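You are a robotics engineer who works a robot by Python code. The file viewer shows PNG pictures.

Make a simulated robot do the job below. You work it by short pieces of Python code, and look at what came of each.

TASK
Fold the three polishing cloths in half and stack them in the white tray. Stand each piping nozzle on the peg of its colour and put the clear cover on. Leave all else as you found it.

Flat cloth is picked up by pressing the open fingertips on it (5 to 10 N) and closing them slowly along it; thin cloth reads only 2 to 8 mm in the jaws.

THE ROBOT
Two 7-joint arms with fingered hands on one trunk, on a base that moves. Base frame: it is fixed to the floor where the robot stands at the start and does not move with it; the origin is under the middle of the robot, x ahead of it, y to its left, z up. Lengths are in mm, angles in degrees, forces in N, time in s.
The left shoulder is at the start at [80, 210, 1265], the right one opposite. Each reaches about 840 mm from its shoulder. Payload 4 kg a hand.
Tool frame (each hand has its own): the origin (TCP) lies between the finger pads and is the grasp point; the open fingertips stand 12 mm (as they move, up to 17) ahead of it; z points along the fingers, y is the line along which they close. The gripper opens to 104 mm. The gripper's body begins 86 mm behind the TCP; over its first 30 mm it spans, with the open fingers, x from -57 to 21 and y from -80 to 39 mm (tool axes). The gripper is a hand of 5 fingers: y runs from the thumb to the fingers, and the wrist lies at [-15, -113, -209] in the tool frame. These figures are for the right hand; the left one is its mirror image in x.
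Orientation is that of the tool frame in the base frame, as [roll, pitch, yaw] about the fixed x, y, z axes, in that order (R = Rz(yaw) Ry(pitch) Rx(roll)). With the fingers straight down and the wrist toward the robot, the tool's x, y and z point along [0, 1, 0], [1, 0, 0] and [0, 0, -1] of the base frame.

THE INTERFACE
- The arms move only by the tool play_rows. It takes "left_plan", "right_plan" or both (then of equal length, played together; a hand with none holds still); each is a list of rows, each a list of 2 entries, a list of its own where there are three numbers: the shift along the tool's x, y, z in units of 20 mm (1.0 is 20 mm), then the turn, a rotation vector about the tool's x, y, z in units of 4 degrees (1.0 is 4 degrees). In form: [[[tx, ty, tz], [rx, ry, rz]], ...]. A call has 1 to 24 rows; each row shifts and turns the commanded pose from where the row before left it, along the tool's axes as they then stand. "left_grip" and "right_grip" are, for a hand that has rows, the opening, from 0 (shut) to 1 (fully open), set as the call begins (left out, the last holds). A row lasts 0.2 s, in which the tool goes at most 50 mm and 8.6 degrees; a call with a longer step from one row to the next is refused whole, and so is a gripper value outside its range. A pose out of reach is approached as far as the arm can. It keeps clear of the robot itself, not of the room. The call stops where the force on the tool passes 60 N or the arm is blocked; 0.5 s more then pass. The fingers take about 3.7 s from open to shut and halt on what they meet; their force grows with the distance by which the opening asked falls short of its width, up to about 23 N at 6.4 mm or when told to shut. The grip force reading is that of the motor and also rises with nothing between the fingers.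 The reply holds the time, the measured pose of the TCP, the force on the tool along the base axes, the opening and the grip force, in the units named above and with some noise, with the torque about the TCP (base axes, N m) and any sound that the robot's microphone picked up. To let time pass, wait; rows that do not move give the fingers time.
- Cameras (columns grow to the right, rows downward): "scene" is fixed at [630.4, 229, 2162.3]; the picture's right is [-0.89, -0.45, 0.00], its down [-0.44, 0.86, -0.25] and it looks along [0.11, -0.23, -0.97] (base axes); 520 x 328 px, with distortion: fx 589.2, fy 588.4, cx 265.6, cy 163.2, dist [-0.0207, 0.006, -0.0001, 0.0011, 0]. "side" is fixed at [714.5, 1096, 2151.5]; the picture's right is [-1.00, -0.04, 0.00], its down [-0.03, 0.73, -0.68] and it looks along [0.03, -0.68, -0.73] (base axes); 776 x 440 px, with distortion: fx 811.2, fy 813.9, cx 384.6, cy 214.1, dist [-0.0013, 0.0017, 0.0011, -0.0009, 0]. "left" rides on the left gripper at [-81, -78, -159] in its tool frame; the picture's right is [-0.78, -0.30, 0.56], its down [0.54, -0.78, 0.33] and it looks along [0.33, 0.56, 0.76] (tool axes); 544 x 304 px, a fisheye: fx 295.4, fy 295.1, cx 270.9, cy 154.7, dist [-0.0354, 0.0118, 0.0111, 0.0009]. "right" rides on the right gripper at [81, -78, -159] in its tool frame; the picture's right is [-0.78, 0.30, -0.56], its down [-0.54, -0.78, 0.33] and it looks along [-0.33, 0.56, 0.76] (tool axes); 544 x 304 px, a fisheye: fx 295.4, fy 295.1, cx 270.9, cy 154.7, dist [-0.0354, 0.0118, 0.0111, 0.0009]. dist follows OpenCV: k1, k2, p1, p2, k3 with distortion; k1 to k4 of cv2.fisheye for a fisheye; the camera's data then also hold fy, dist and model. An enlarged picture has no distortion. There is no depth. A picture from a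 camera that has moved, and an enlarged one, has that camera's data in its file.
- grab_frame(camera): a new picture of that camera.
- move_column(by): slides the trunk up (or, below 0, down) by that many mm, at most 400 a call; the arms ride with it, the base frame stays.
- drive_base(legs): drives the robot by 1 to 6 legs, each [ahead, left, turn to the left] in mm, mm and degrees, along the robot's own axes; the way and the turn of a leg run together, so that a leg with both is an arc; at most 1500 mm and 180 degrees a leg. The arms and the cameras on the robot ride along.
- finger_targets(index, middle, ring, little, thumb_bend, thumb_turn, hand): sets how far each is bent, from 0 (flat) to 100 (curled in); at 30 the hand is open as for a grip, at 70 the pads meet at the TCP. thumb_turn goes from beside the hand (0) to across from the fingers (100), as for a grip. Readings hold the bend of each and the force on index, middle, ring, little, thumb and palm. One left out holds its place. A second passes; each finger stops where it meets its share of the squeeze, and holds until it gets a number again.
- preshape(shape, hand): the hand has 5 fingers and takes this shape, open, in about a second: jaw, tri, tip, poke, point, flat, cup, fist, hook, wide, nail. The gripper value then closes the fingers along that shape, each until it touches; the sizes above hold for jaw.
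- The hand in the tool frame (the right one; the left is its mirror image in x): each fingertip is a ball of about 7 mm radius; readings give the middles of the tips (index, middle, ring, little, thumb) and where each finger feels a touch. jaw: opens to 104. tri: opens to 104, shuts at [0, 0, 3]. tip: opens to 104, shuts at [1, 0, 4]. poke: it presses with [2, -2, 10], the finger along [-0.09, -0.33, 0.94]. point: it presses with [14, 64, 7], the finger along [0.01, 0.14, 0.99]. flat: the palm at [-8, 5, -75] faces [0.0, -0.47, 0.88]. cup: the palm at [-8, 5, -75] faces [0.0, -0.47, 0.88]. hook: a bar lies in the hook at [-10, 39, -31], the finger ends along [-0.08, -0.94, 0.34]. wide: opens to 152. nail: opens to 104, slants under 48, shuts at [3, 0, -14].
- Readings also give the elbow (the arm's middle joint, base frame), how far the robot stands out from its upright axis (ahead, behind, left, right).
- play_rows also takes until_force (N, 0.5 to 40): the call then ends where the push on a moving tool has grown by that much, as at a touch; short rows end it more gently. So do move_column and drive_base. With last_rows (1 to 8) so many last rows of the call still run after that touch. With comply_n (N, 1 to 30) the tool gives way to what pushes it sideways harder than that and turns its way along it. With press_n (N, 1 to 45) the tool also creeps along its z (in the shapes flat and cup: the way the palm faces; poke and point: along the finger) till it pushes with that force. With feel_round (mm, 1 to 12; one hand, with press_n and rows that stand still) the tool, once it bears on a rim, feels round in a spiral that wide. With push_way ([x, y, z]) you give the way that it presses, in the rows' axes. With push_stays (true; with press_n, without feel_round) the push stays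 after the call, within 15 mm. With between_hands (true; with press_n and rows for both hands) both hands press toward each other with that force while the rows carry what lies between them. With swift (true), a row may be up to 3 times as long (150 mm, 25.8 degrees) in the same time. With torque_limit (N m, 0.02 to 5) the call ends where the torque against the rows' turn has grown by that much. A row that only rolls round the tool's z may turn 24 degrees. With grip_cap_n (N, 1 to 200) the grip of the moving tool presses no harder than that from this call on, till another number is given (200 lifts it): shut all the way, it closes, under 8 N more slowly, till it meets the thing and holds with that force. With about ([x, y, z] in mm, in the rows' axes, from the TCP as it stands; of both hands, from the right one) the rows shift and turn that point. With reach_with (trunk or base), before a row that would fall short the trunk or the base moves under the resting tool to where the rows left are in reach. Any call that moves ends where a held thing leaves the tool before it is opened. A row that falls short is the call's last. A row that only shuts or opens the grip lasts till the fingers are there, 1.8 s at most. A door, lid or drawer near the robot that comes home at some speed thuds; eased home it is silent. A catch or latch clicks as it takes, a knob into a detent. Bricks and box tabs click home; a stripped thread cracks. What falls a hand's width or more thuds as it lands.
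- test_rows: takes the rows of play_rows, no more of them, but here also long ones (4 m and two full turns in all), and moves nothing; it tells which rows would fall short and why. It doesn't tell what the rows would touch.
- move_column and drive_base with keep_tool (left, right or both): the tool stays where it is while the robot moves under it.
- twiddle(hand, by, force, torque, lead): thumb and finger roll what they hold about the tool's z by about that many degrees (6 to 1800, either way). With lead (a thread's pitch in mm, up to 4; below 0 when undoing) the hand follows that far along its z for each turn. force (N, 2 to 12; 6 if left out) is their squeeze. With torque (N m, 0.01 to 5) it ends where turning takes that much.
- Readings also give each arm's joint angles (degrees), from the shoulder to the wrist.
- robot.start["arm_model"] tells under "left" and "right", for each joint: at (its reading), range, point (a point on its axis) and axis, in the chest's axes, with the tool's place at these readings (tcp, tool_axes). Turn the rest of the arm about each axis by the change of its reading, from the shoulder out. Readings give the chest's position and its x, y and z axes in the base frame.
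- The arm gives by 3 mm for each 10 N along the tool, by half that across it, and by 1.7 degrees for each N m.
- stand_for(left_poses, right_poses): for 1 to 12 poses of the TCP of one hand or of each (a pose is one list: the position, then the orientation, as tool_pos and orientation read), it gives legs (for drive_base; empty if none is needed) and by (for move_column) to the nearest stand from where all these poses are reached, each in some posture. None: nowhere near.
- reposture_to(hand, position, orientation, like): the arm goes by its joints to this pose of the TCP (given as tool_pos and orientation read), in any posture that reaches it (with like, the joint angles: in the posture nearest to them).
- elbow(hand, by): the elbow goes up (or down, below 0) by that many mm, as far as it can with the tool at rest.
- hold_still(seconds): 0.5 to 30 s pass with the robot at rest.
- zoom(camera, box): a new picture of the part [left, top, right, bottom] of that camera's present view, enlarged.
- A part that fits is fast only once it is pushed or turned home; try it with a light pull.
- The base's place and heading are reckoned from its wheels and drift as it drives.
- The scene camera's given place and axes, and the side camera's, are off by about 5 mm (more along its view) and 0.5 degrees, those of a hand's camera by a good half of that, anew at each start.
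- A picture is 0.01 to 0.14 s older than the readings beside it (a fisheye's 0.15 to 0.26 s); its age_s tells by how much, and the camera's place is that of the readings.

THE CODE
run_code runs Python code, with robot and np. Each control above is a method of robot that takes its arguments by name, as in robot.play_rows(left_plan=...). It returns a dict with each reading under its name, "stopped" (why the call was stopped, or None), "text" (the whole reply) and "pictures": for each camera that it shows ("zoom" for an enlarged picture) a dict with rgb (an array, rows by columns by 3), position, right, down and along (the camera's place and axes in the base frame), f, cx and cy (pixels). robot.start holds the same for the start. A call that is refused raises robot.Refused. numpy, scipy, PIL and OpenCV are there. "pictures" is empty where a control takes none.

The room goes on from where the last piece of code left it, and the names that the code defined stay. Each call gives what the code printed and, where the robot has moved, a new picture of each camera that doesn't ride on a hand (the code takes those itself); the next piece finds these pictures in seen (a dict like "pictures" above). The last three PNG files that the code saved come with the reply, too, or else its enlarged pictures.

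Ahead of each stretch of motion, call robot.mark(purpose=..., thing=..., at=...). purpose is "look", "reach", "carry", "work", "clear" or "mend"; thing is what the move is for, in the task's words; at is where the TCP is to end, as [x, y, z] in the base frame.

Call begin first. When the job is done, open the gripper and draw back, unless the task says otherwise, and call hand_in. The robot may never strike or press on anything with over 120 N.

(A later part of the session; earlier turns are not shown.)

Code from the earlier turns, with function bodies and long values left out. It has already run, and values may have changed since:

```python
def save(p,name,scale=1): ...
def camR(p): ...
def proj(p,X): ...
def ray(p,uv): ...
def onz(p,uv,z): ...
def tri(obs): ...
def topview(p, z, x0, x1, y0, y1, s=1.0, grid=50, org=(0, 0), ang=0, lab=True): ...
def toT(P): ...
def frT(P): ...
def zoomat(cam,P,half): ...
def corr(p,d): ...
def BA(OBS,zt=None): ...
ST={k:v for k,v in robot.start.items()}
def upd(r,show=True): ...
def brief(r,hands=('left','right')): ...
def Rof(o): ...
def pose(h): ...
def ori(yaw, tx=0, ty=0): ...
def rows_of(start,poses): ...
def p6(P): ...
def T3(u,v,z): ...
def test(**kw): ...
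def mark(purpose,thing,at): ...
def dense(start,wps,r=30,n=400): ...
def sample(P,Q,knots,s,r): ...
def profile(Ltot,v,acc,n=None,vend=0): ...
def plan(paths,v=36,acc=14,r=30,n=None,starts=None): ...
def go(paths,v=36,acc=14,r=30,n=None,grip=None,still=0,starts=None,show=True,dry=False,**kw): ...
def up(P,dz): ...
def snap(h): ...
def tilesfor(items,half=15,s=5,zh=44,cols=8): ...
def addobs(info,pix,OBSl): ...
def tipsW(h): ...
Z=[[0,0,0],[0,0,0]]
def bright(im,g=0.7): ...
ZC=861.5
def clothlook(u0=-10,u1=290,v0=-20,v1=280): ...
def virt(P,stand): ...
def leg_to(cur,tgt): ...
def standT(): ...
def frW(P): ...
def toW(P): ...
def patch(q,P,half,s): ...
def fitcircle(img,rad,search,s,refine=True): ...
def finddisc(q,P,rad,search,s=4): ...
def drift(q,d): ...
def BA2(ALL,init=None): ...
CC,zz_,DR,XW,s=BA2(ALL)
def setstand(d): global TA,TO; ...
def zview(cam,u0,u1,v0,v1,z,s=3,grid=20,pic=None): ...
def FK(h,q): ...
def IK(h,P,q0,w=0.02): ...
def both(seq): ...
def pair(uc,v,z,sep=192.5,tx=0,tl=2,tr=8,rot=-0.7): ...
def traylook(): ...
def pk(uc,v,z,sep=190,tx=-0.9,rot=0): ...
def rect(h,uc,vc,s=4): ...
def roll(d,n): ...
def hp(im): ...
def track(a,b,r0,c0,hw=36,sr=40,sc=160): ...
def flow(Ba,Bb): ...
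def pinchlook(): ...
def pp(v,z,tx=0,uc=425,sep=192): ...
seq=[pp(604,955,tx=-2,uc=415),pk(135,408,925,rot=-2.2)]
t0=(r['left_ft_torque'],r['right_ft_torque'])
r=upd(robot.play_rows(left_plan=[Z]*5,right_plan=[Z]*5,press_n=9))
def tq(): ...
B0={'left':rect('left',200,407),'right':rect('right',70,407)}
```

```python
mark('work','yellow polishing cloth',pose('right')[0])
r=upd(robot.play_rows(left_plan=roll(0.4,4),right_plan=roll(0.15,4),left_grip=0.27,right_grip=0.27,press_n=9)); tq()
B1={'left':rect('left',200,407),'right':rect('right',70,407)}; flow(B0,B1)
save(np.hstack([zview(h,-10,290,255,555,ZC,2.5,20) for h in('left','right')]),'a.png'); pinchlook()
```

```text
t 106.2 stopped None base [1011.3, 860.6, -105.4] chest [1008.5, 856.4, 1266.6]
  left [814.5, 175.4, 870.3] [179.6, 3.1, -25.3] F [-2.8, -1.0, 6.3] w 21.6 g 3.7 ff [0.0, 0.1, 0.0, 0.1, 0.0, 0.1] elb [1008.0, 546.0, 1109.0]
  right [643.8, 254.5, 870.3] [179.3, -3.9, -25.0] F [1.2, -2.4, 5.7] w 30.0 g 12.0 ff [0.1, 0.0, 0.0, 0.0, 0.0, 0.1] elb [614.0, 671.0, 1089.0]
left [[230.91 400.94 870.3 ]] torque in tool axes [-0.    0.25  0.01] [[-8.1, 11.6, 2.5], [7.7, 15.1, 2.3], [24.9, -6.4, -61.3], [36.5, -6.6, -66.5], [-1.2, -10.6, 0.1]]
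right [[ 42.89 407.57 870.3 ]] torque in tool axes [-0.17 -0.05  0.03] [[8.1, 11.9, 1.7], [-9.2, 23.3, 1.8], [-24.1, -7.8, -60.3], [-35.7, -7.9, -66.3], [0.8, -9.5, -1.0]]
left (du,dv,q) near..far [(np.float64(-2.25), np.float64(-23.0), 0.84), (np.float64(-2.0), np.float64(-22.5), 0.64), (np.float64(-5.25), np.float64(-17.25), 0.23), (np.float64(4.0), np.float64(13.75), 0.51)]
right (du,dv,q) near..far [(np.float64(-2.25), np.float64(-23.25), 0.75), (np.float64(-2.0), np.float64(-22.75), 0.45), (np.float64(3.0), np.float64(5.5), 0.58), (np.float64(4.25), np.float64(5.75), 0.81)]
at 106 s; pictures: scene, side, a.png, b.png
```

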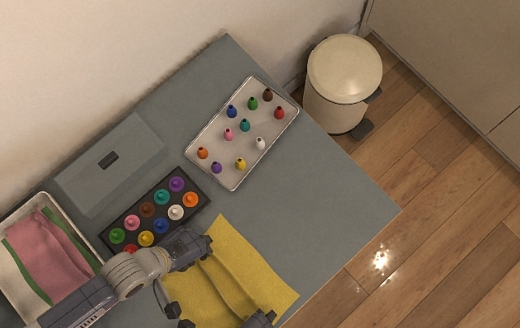

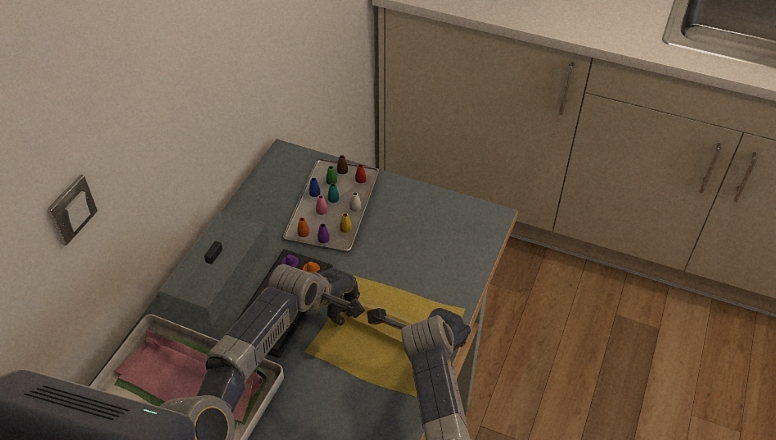

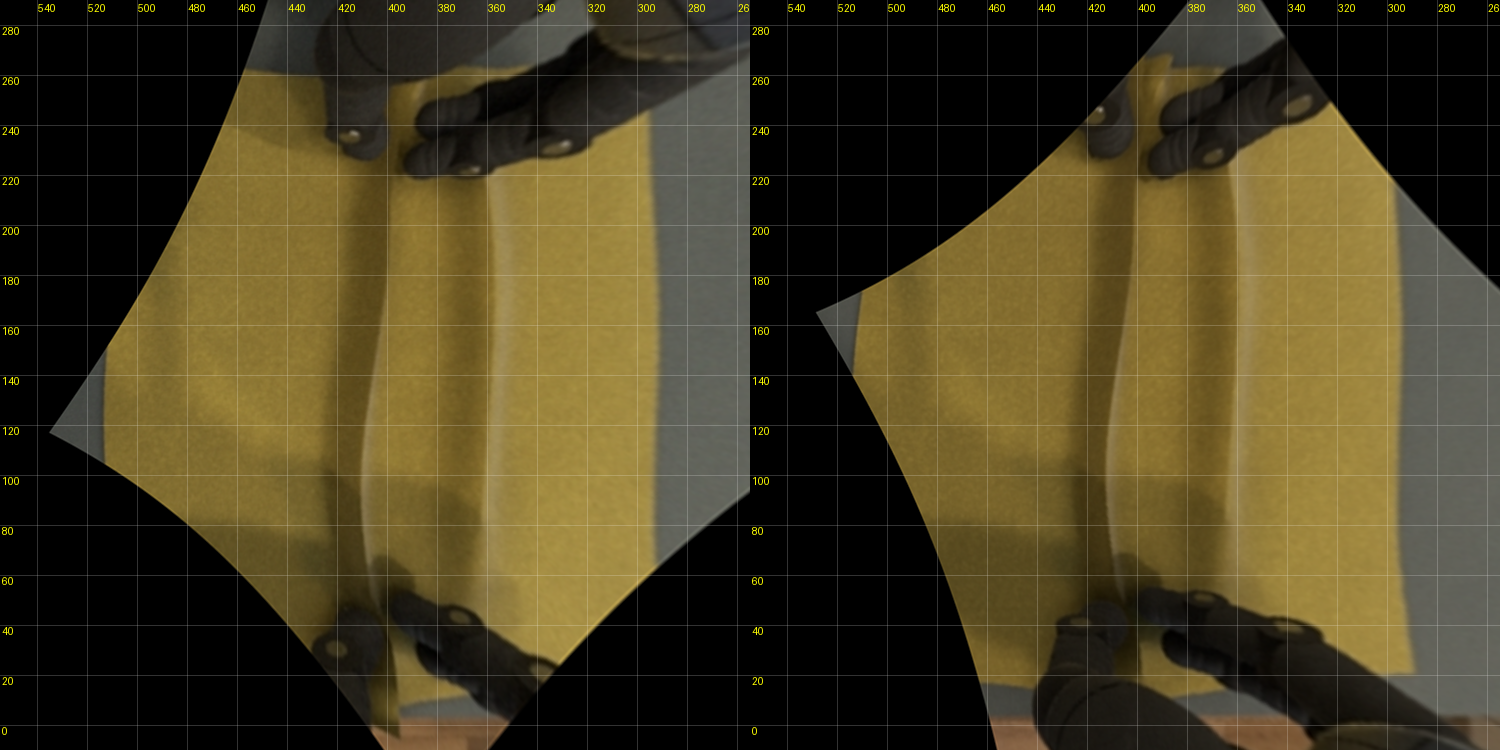

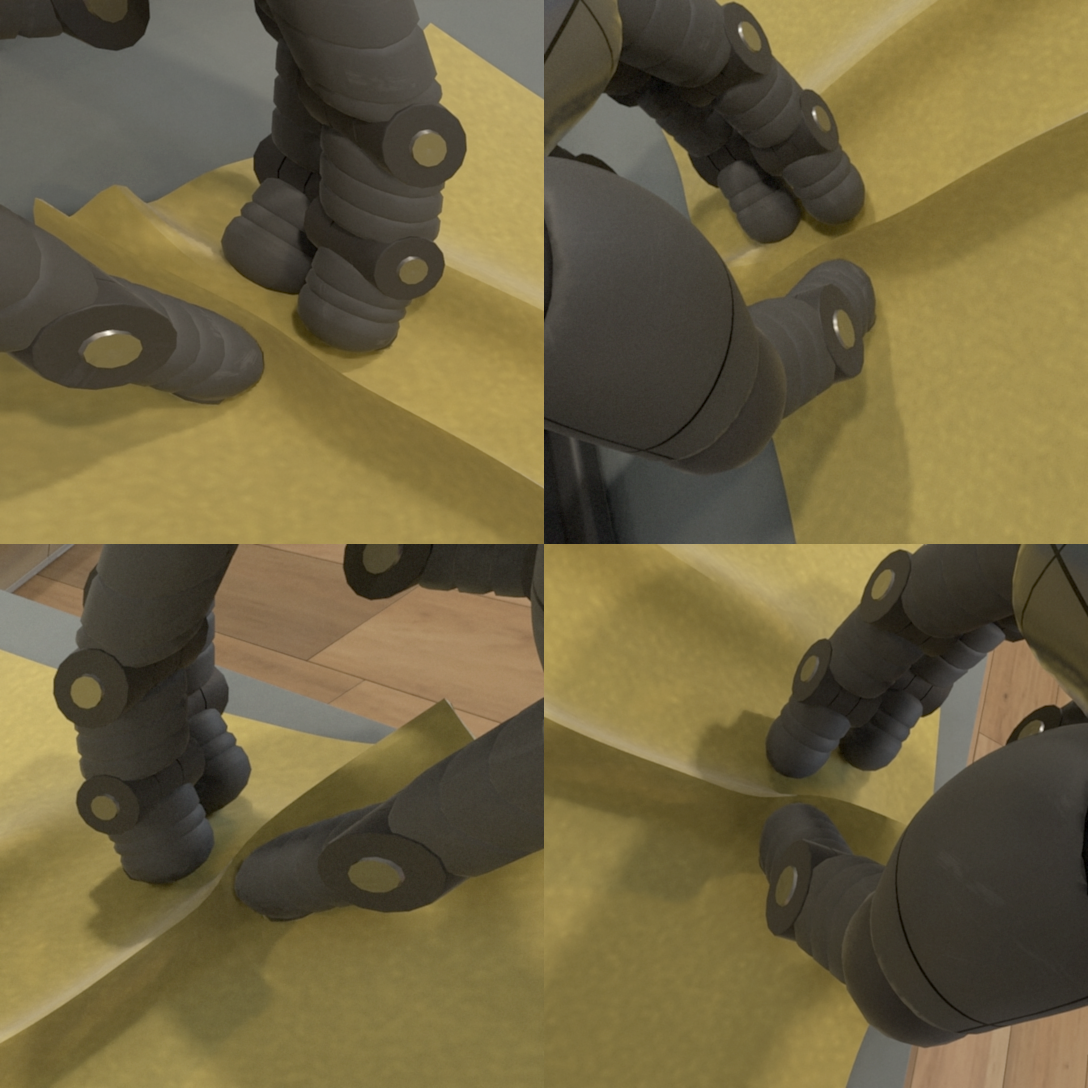

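```python
r=upd(robot.play_rows(left_plan=[Z]*5,right_plan=[Z]*5,left_grip=0.0,right_grip=0.0,press_n=7,grip_cap_n=12)); tq()
B2={'left':rect('left',200,407),'right':rect('right',70,407)}; flow(B1,B2)
save(np.hstack([zview(h,-10,290,255,555,ZC,2.5,20) for h in('left','right')]),'a.png'); pinchlook()
```

```text
t 108.2 stopped None base [1011.4, 860.8, -105.5] chest [1008.9, 858.4, 1266.7]
  left [814.8, 176.4, 871.6] [179.5, 3.1, -25.3] F [-3.0, -1.0, 6.7] w 10.3 g 11.8 ff [0.1, 0.0, 0.0, 0.0, 0.1, 0.0] elb [1008.0, 546.0, 1110.0]
  right [643.9, 255.9, 870.8] [179.0, -4.1, -25.0] F [0.5, -1.5, 8.1] w 8.6 g 12.4 ff [0.0, 0.0, 0.0, 0.0, 0.0, 0.0] elb [614.0, 672.0, 1088.0]
left [[230.8  401.98 871.6 ]] torque in tool axes [-0.    0.3   0.02] [[-8.1, 7.4, 3.1], [8.9, 10.9, 2.6], [24.7, -5.4, -65.5], [37.1, -5.5, -70.5], [-1.4, -7.7, 1.3]]
right [[ 42.44 408.9  870.8 ]] torque in tool axes [-0.07 -0.09 -0.04] [[8.8, 7.9, 4.1], [-9.3, 10.0, 1.7], [-24.9, -4.9, -65.7], [-37.9, -6.1, -70.1], [0.9, -4.0, -0.1]]
left (du,dv,q) near..far [(np.float64(-2.0), np.float64(-1.0), 0.87), (np.float64(-1.75), np.float64(-1.0), 0.85), (np.float64(1.75), np.float64(7.75), 0.76), (np.float64(1.75), np.float64(8.0), 0.77)]
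right (du,dv,q) near..far [(np.float64(0.0), np.float64(-3.25), 0.89), (np.float64(0.25), np.float64(-3.25), 0.86), (np.float64(3.0), np.float64(6.75), 0.9), (np.float64(3.0), np.float64(7.0), 0.91)]
at 108 s; pictures: scene, side, a.png, b.png
```

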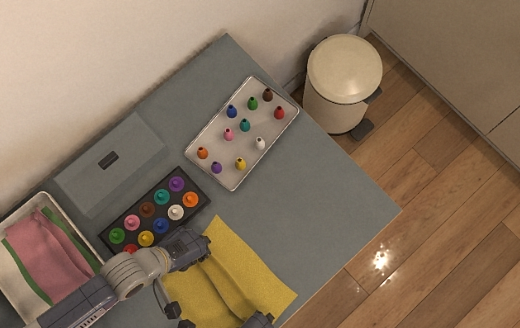

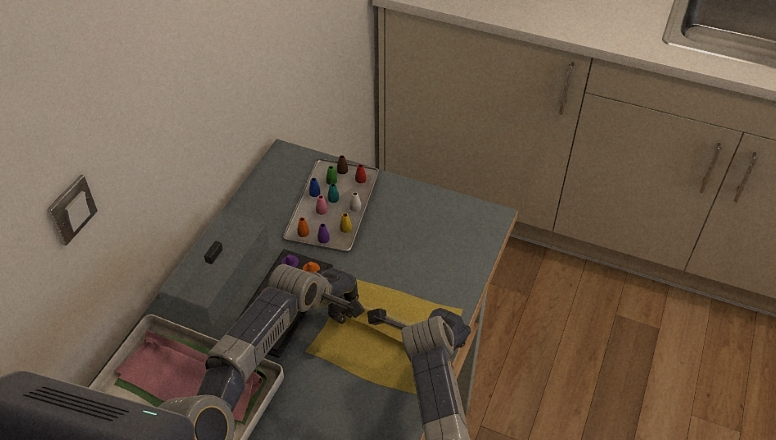

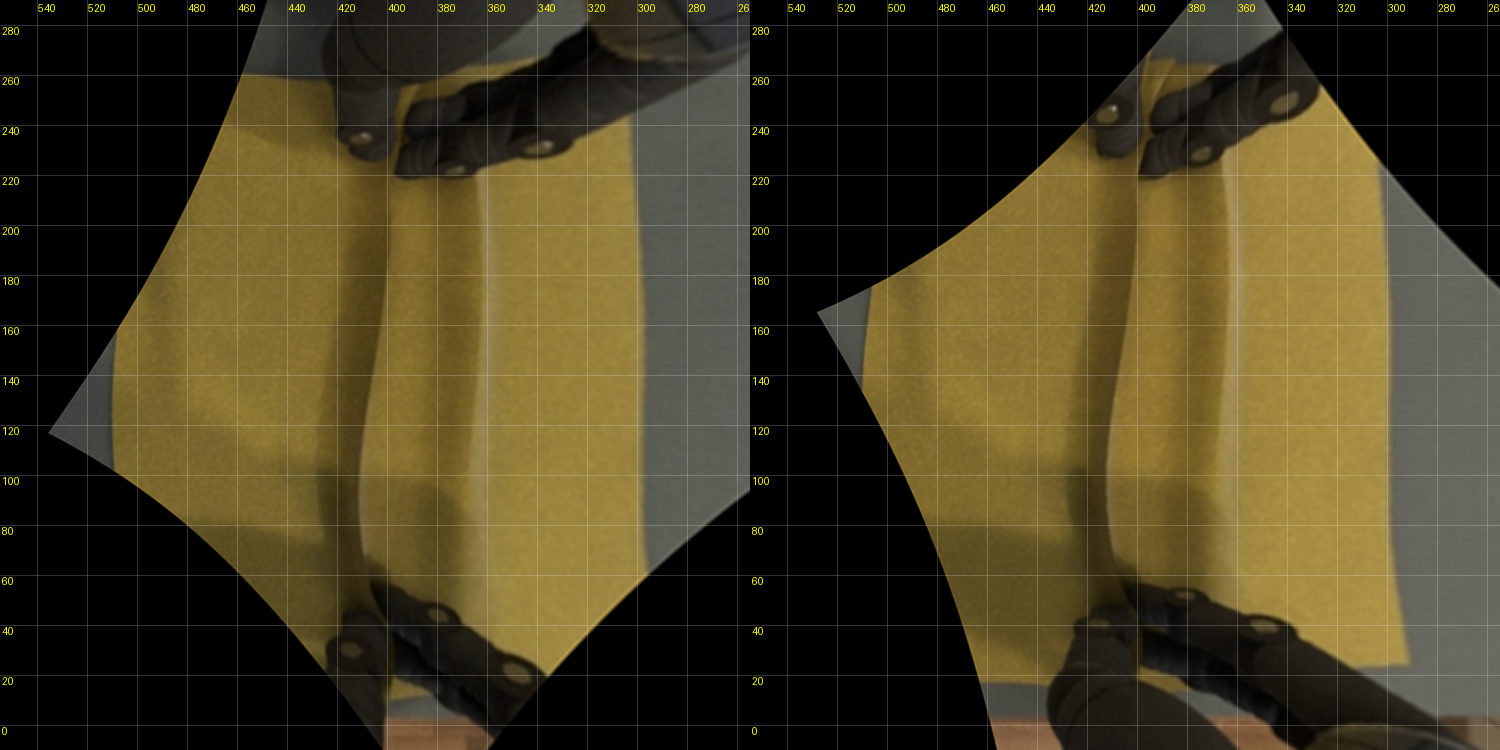

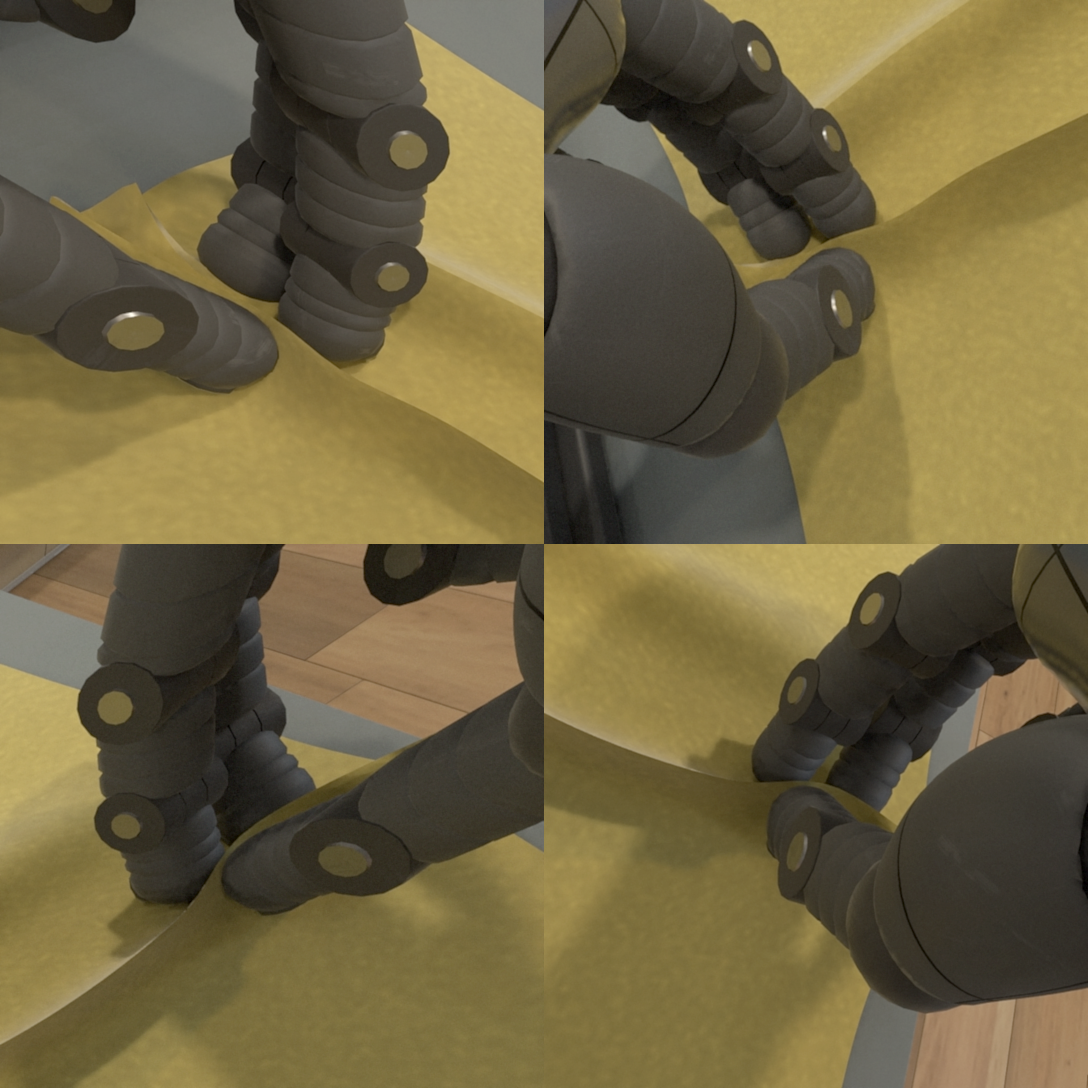

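```python
mark('work','yellow polishing cloth',T3(42,420,1028))
r=go(both([pk(137,406,960,sep=190,rot=-2),pk(137,420,1028,sep=191,rot=-1)]),v=14,acc=3)
print(r['left_fingertips'],r['right_fingertips'])
L2=snap('left');R2=snap('right'); save(bright(np.vstack([L2['rgb'],R2['rgb']])),'c.png',2)
pinchlook()
z=robot.zoom(camera='side',box=[250,220,480,400])['pictures']['zoom']; save(bright(z['rgb']),'a.png',1.5)
```

```text
t 112.1 stopped None base [1011.4, 860.7, -105.4] chest [1008.5, 856.5, 1265.6]
  left [823.1, 192.3, 1023.1] [179.2, 3.0, -23.7] F [-1.9, -0.3, 0.4] w 3.8 g 11.9 ff [0.0, 0.0, 0.0, 0.0, 0.0, 0.0] elb [975.0, 565.0, 1132.0]
  right [648.8, 268.1, 1023.7] [179.8, -3.8, -23.6] F [0.7, -0.5, 0.4] w 2.1 g 12.1 ff [0.0, 0.0, 0.1, 0.0, 0.0, 0.0] elb [584.0, 660.0, 1138.0]
[[-8.3, 5.9, 3.2], [9.0, 6.3, 3.3], [24.7, -5.4, -65.5], [37.1, -5.5, -70.5], [-1.0, -7.0, 1.6]] [[10.0, 6.0, 4.1], [-8.3, 9.0, 1.7], [-24.9, -4.9, -65.7], [-37.9, -6.1, -70.1], [0.0, -3.8, 0.3]]
at 113 s; pictures: scene, side, c.png, b.png, a.png
```

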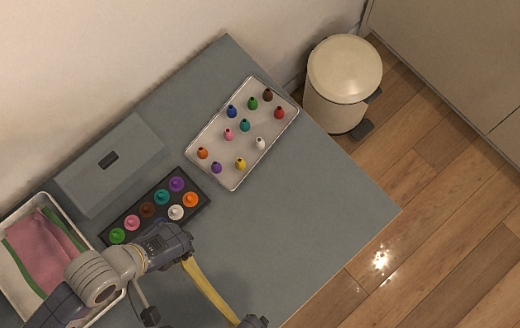

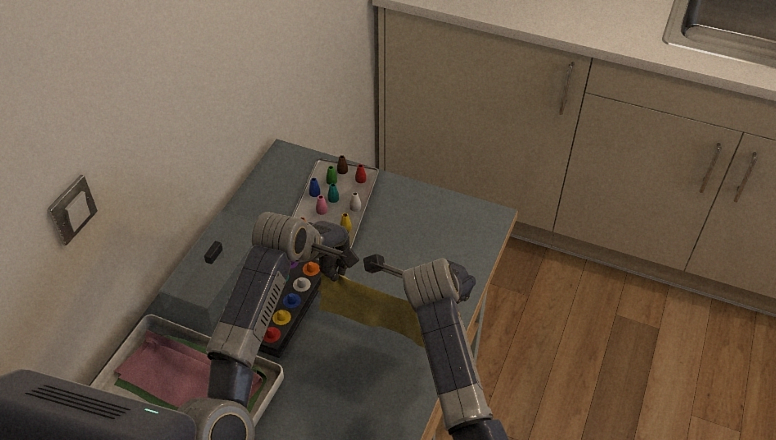

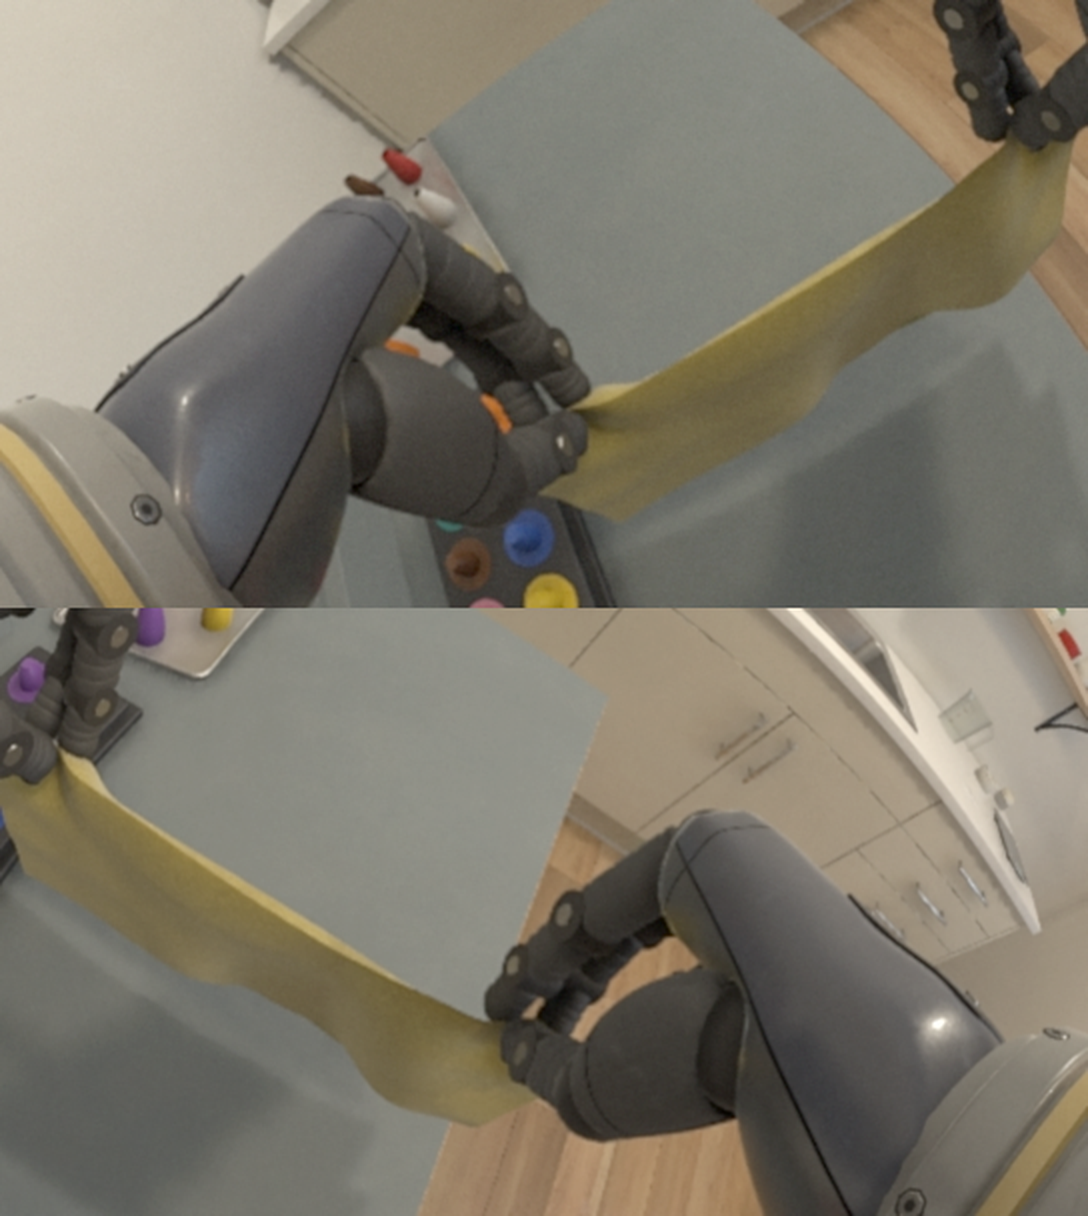

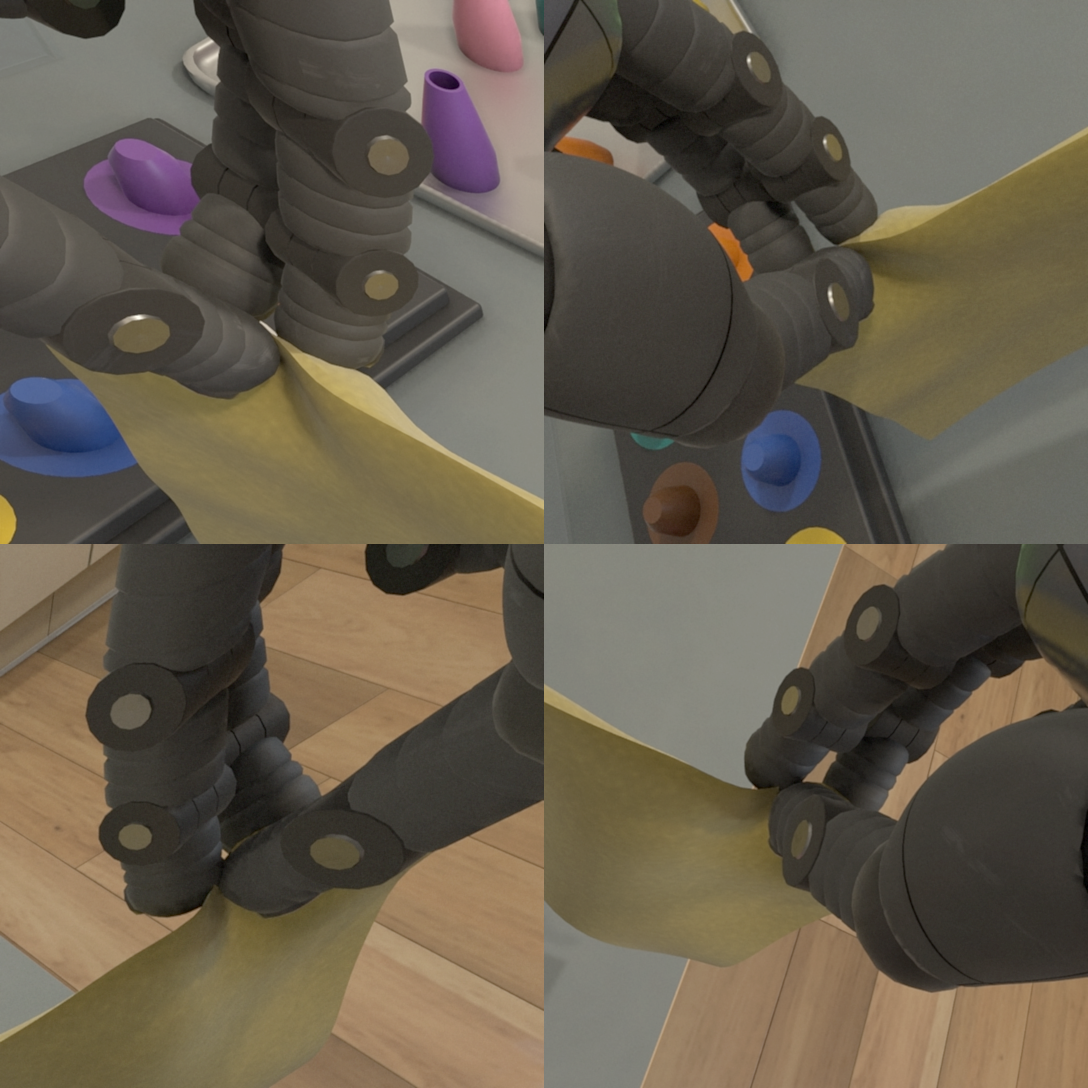

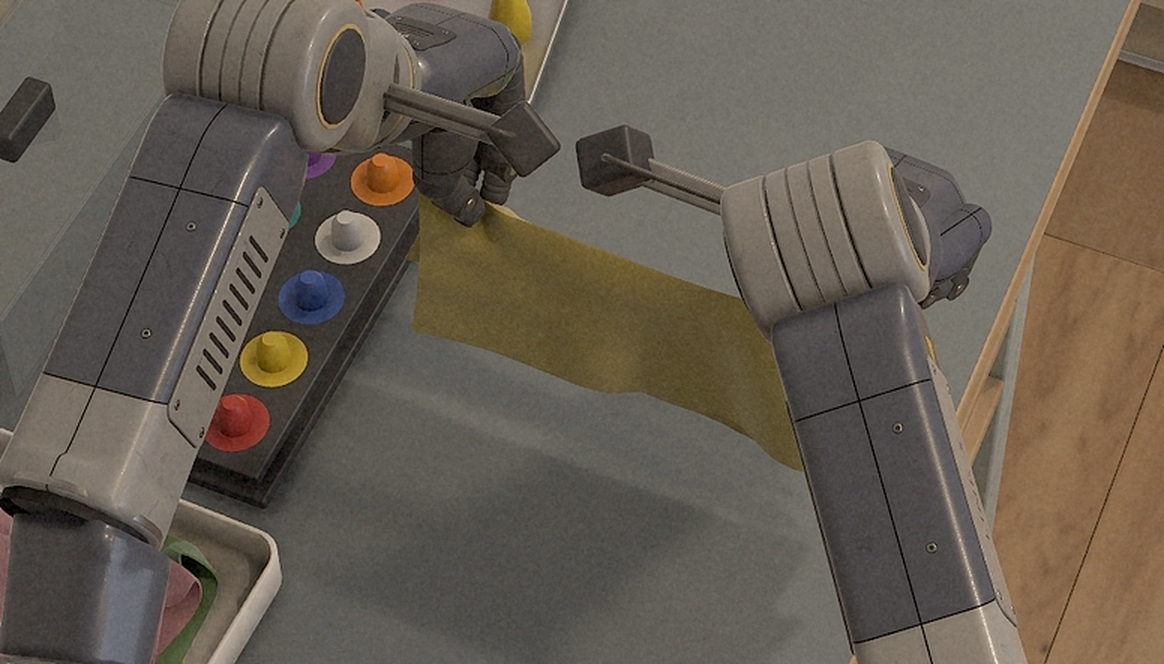

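```python
Lq,Rq=corr(L2,CC['left']),corr(R2,CC['right'])
X,e=tri([(Lq,np.array((621,520))/2),(Rq,(np.array((22,873))-[0,608])/2)]); print(toT(X),e,toT(pose('left')[0]))
mark('carry','yellow polishing cloth',T3(329,592,904))
seq=[pair(190,610,1045,sep=191.5,tl=-2,tr=5),pp(715,1045,uc=412,sep=191.5),pp(720,1018,sep=191.5)]
go(both(seq),dry=True)
r=go(both(seq),v=26,acc=5,r=50)
print(toT(r['left_elbow']),r['left_joint angles'])
traylook()
```

```text
[[257.12 441.13 929.77]] [1.2, 1.2] [[ 232.28  419.86 1023.1 ]]
16 rows; every row is in reach
t 119.4 stopped None base [1011.4, 860.7, -105.4] chest [1010.8, 857.2, 1266.6]
  left [1205.3, 355.5, 1019.1] [-179.7, -1.2, -23.6] F [-1.2, -0.3, 1.0] w 3.8 g 12.4 ff [0.0, 0.0, 0.0, 0.0, 0.0, 0.0] elb [1069.0, 580.0, 1034.0]
  right [1030.1, 430.7, 1016.8] [179.9, -6.9, -23.7] F [1.3, -0.2, 1.5] w 2.1 g 12.0 ff [0.1, 0.0, 0.0, 0.1, 0.1, 0.0] elb [761.0, 585.0, 1112.0]
[[ 308.38  872.61 1034.  ]] [-18.7, 40.9, 61.6, 117.0, -8.4, -112.2, -57.2]
at 120 s; pictures: scene, side, c.png, b.png
```

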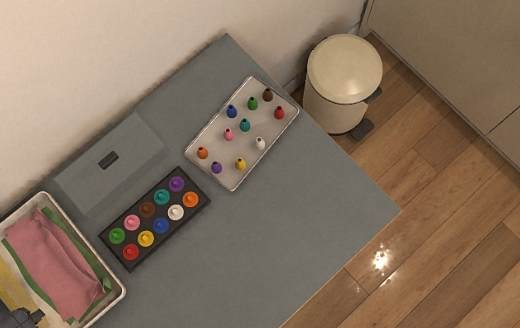

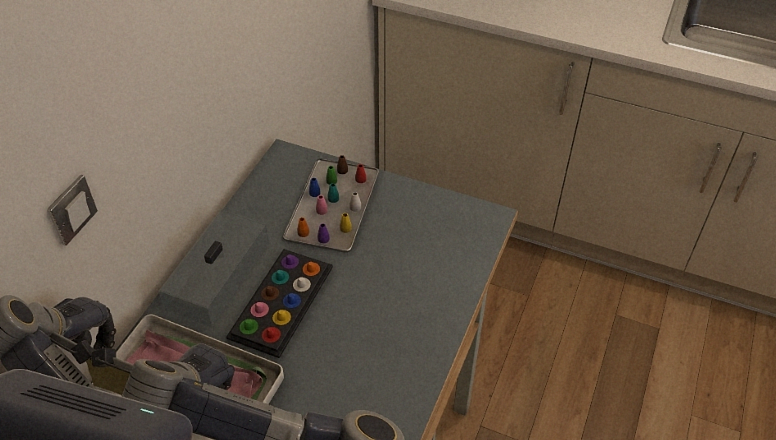

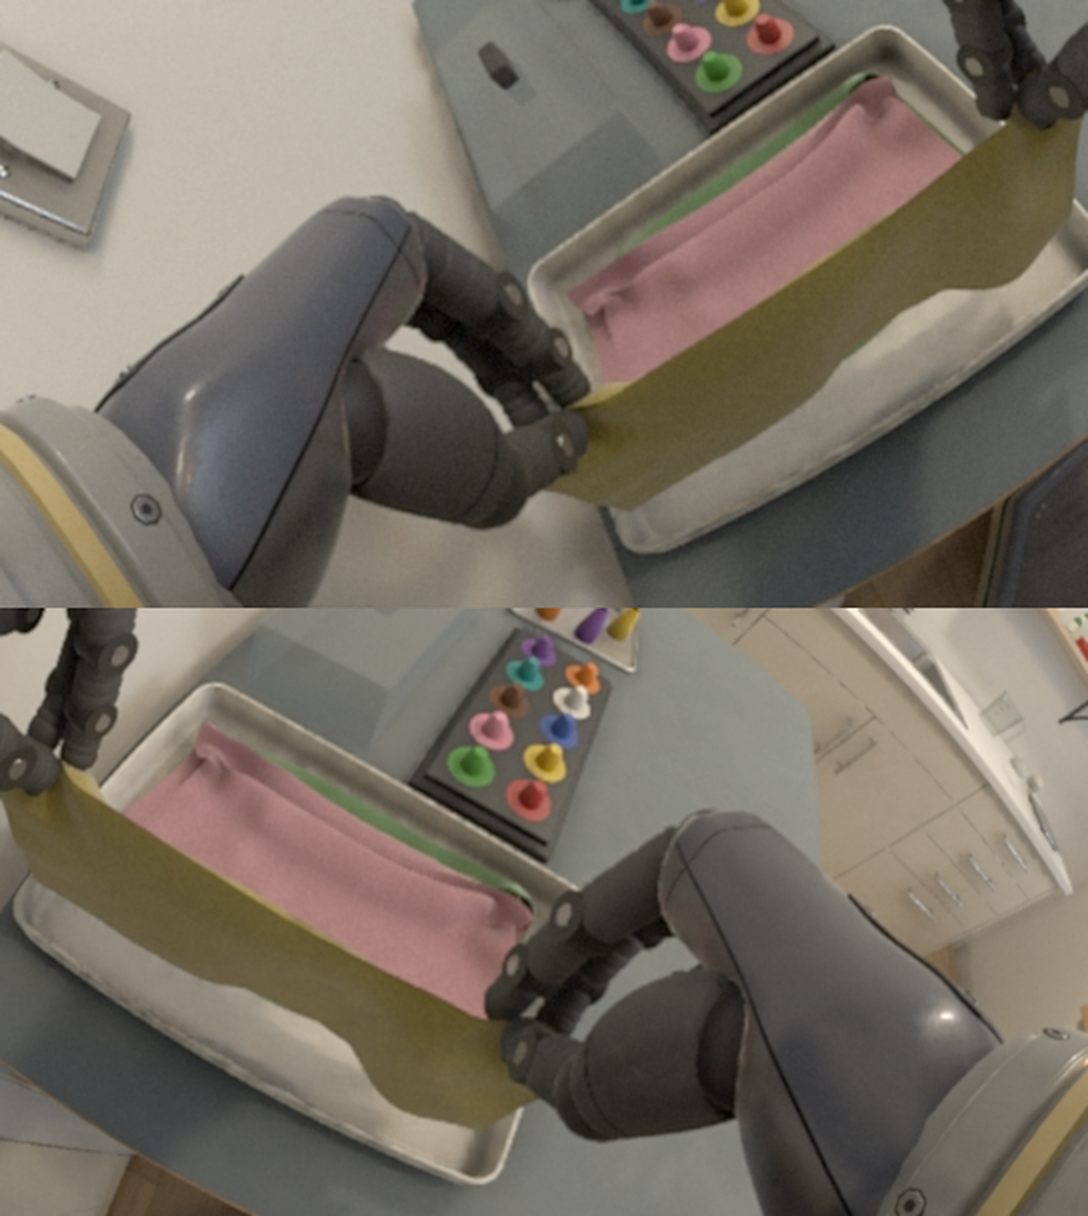

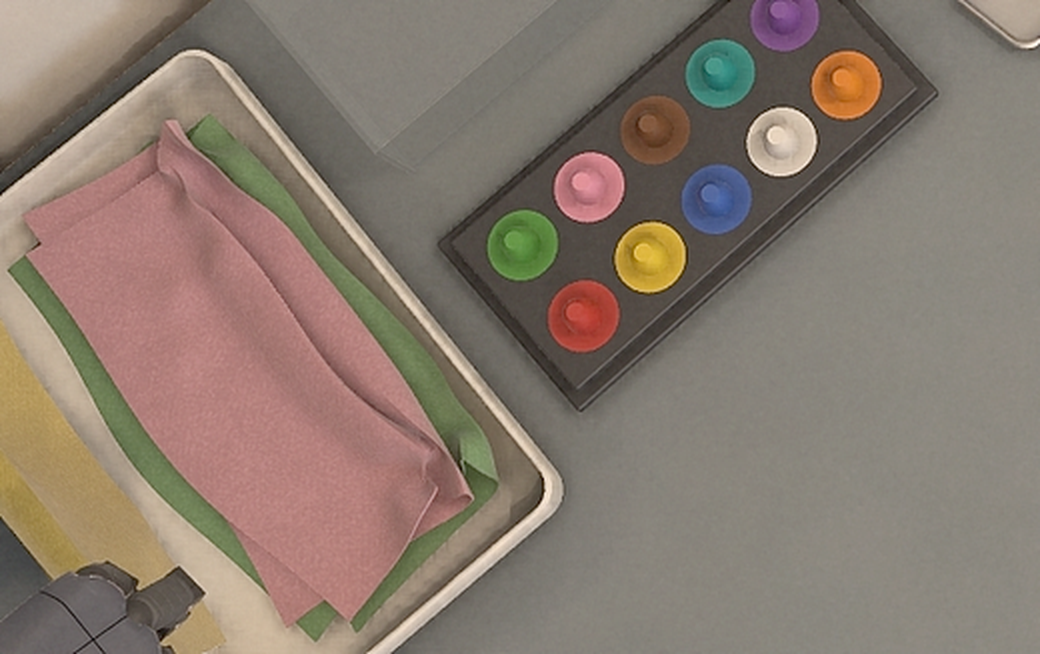

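```python
print(toT(pose('left')[0]),toT(pose('right')[0]),ST['left_width'],ST['right_width'])
try:
    X,e=tri([(drift(Lq,DR[1]),np.array((621,520))/2),(drift(Rq,DR[1]),(np.array((22,873))-[0,608])/2),(corr(z,CC['side']),np.array((415,331))/1.5)]); print('near corner',toW(X),e)
except Exception as ex: print(ex)
save(np.hstack([zview('scene',260,600,560,800,zz,2,20) for zz in(875,900)]),'a.png')
zz=robot.zoom(camera='scene',box=[0,240,100,328])['pictures']['zoom']; save(bright(zz['rgb']),'b.png',2)
```

```text
[[ 521.14  718.63 1019.1 ]] [[ 330.49  719.92 1016.8 ]] 3.8 2.1
near corner [[260.69 439.51 921.11]] [1.7, 1.4, 1.0]
at 120 s; pictures: a.png, b.png
```

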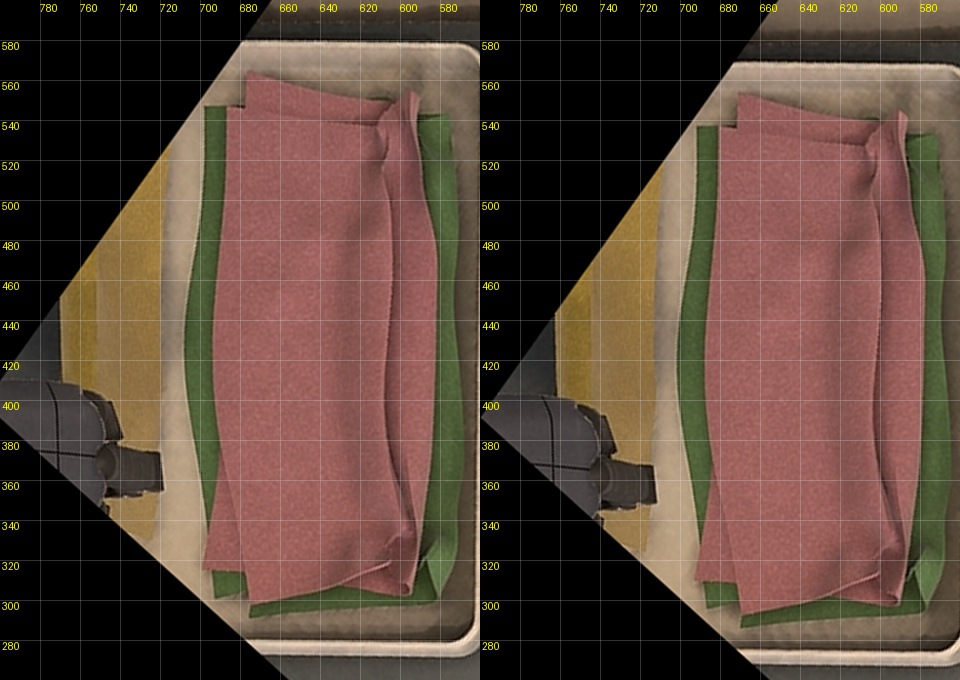

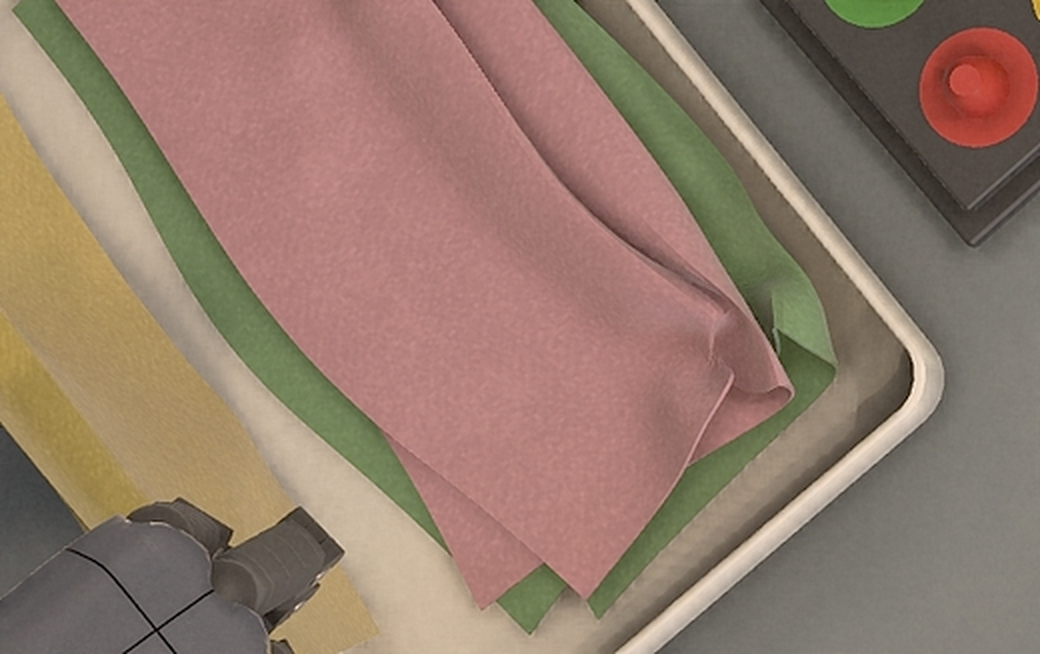

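```python
def py(v,z,tx=0): return pp(v,z,tx=tx,sep=191)
r=go(both([py(711,999),py(688,980),py(658,957),py(624,929,tx=-7),py(599,907,tx=-12)]),v=10,acc=4,r=12)
traylook()
save(np.hstack([zview(c,260,600,540,780,875,2,20) for c in('scene','left','right')]),'a.png')
```

```text
t 124.3 stopped None base [1011.4, 860.7, -105.4] chest [1010.8, 856.9, 1266.1]
  left [1157.6, 244.5, 906.8] [168.1, -0.6, -23.2] F [-1.8, 1.2, 1.0] w 3.8 g 12.0 ff [0.0, 0.1, 0.1, 0.0, 0.0, 0.0] elb [1071.0, 626.0, 1009.0]
  right [982.5, 320.4, 906.6] [168.0, -6.9, -22.0] F [3.0, -1.3, 0.5] w 2.1 g 11.9 ff [0.0, 0.0, 0.1, 0.0, 0.0, 0.0] elb [734.0, 607.0, 1084.9]
at 124 s; pictures: scene, side, c.png, b.png, a.png
```

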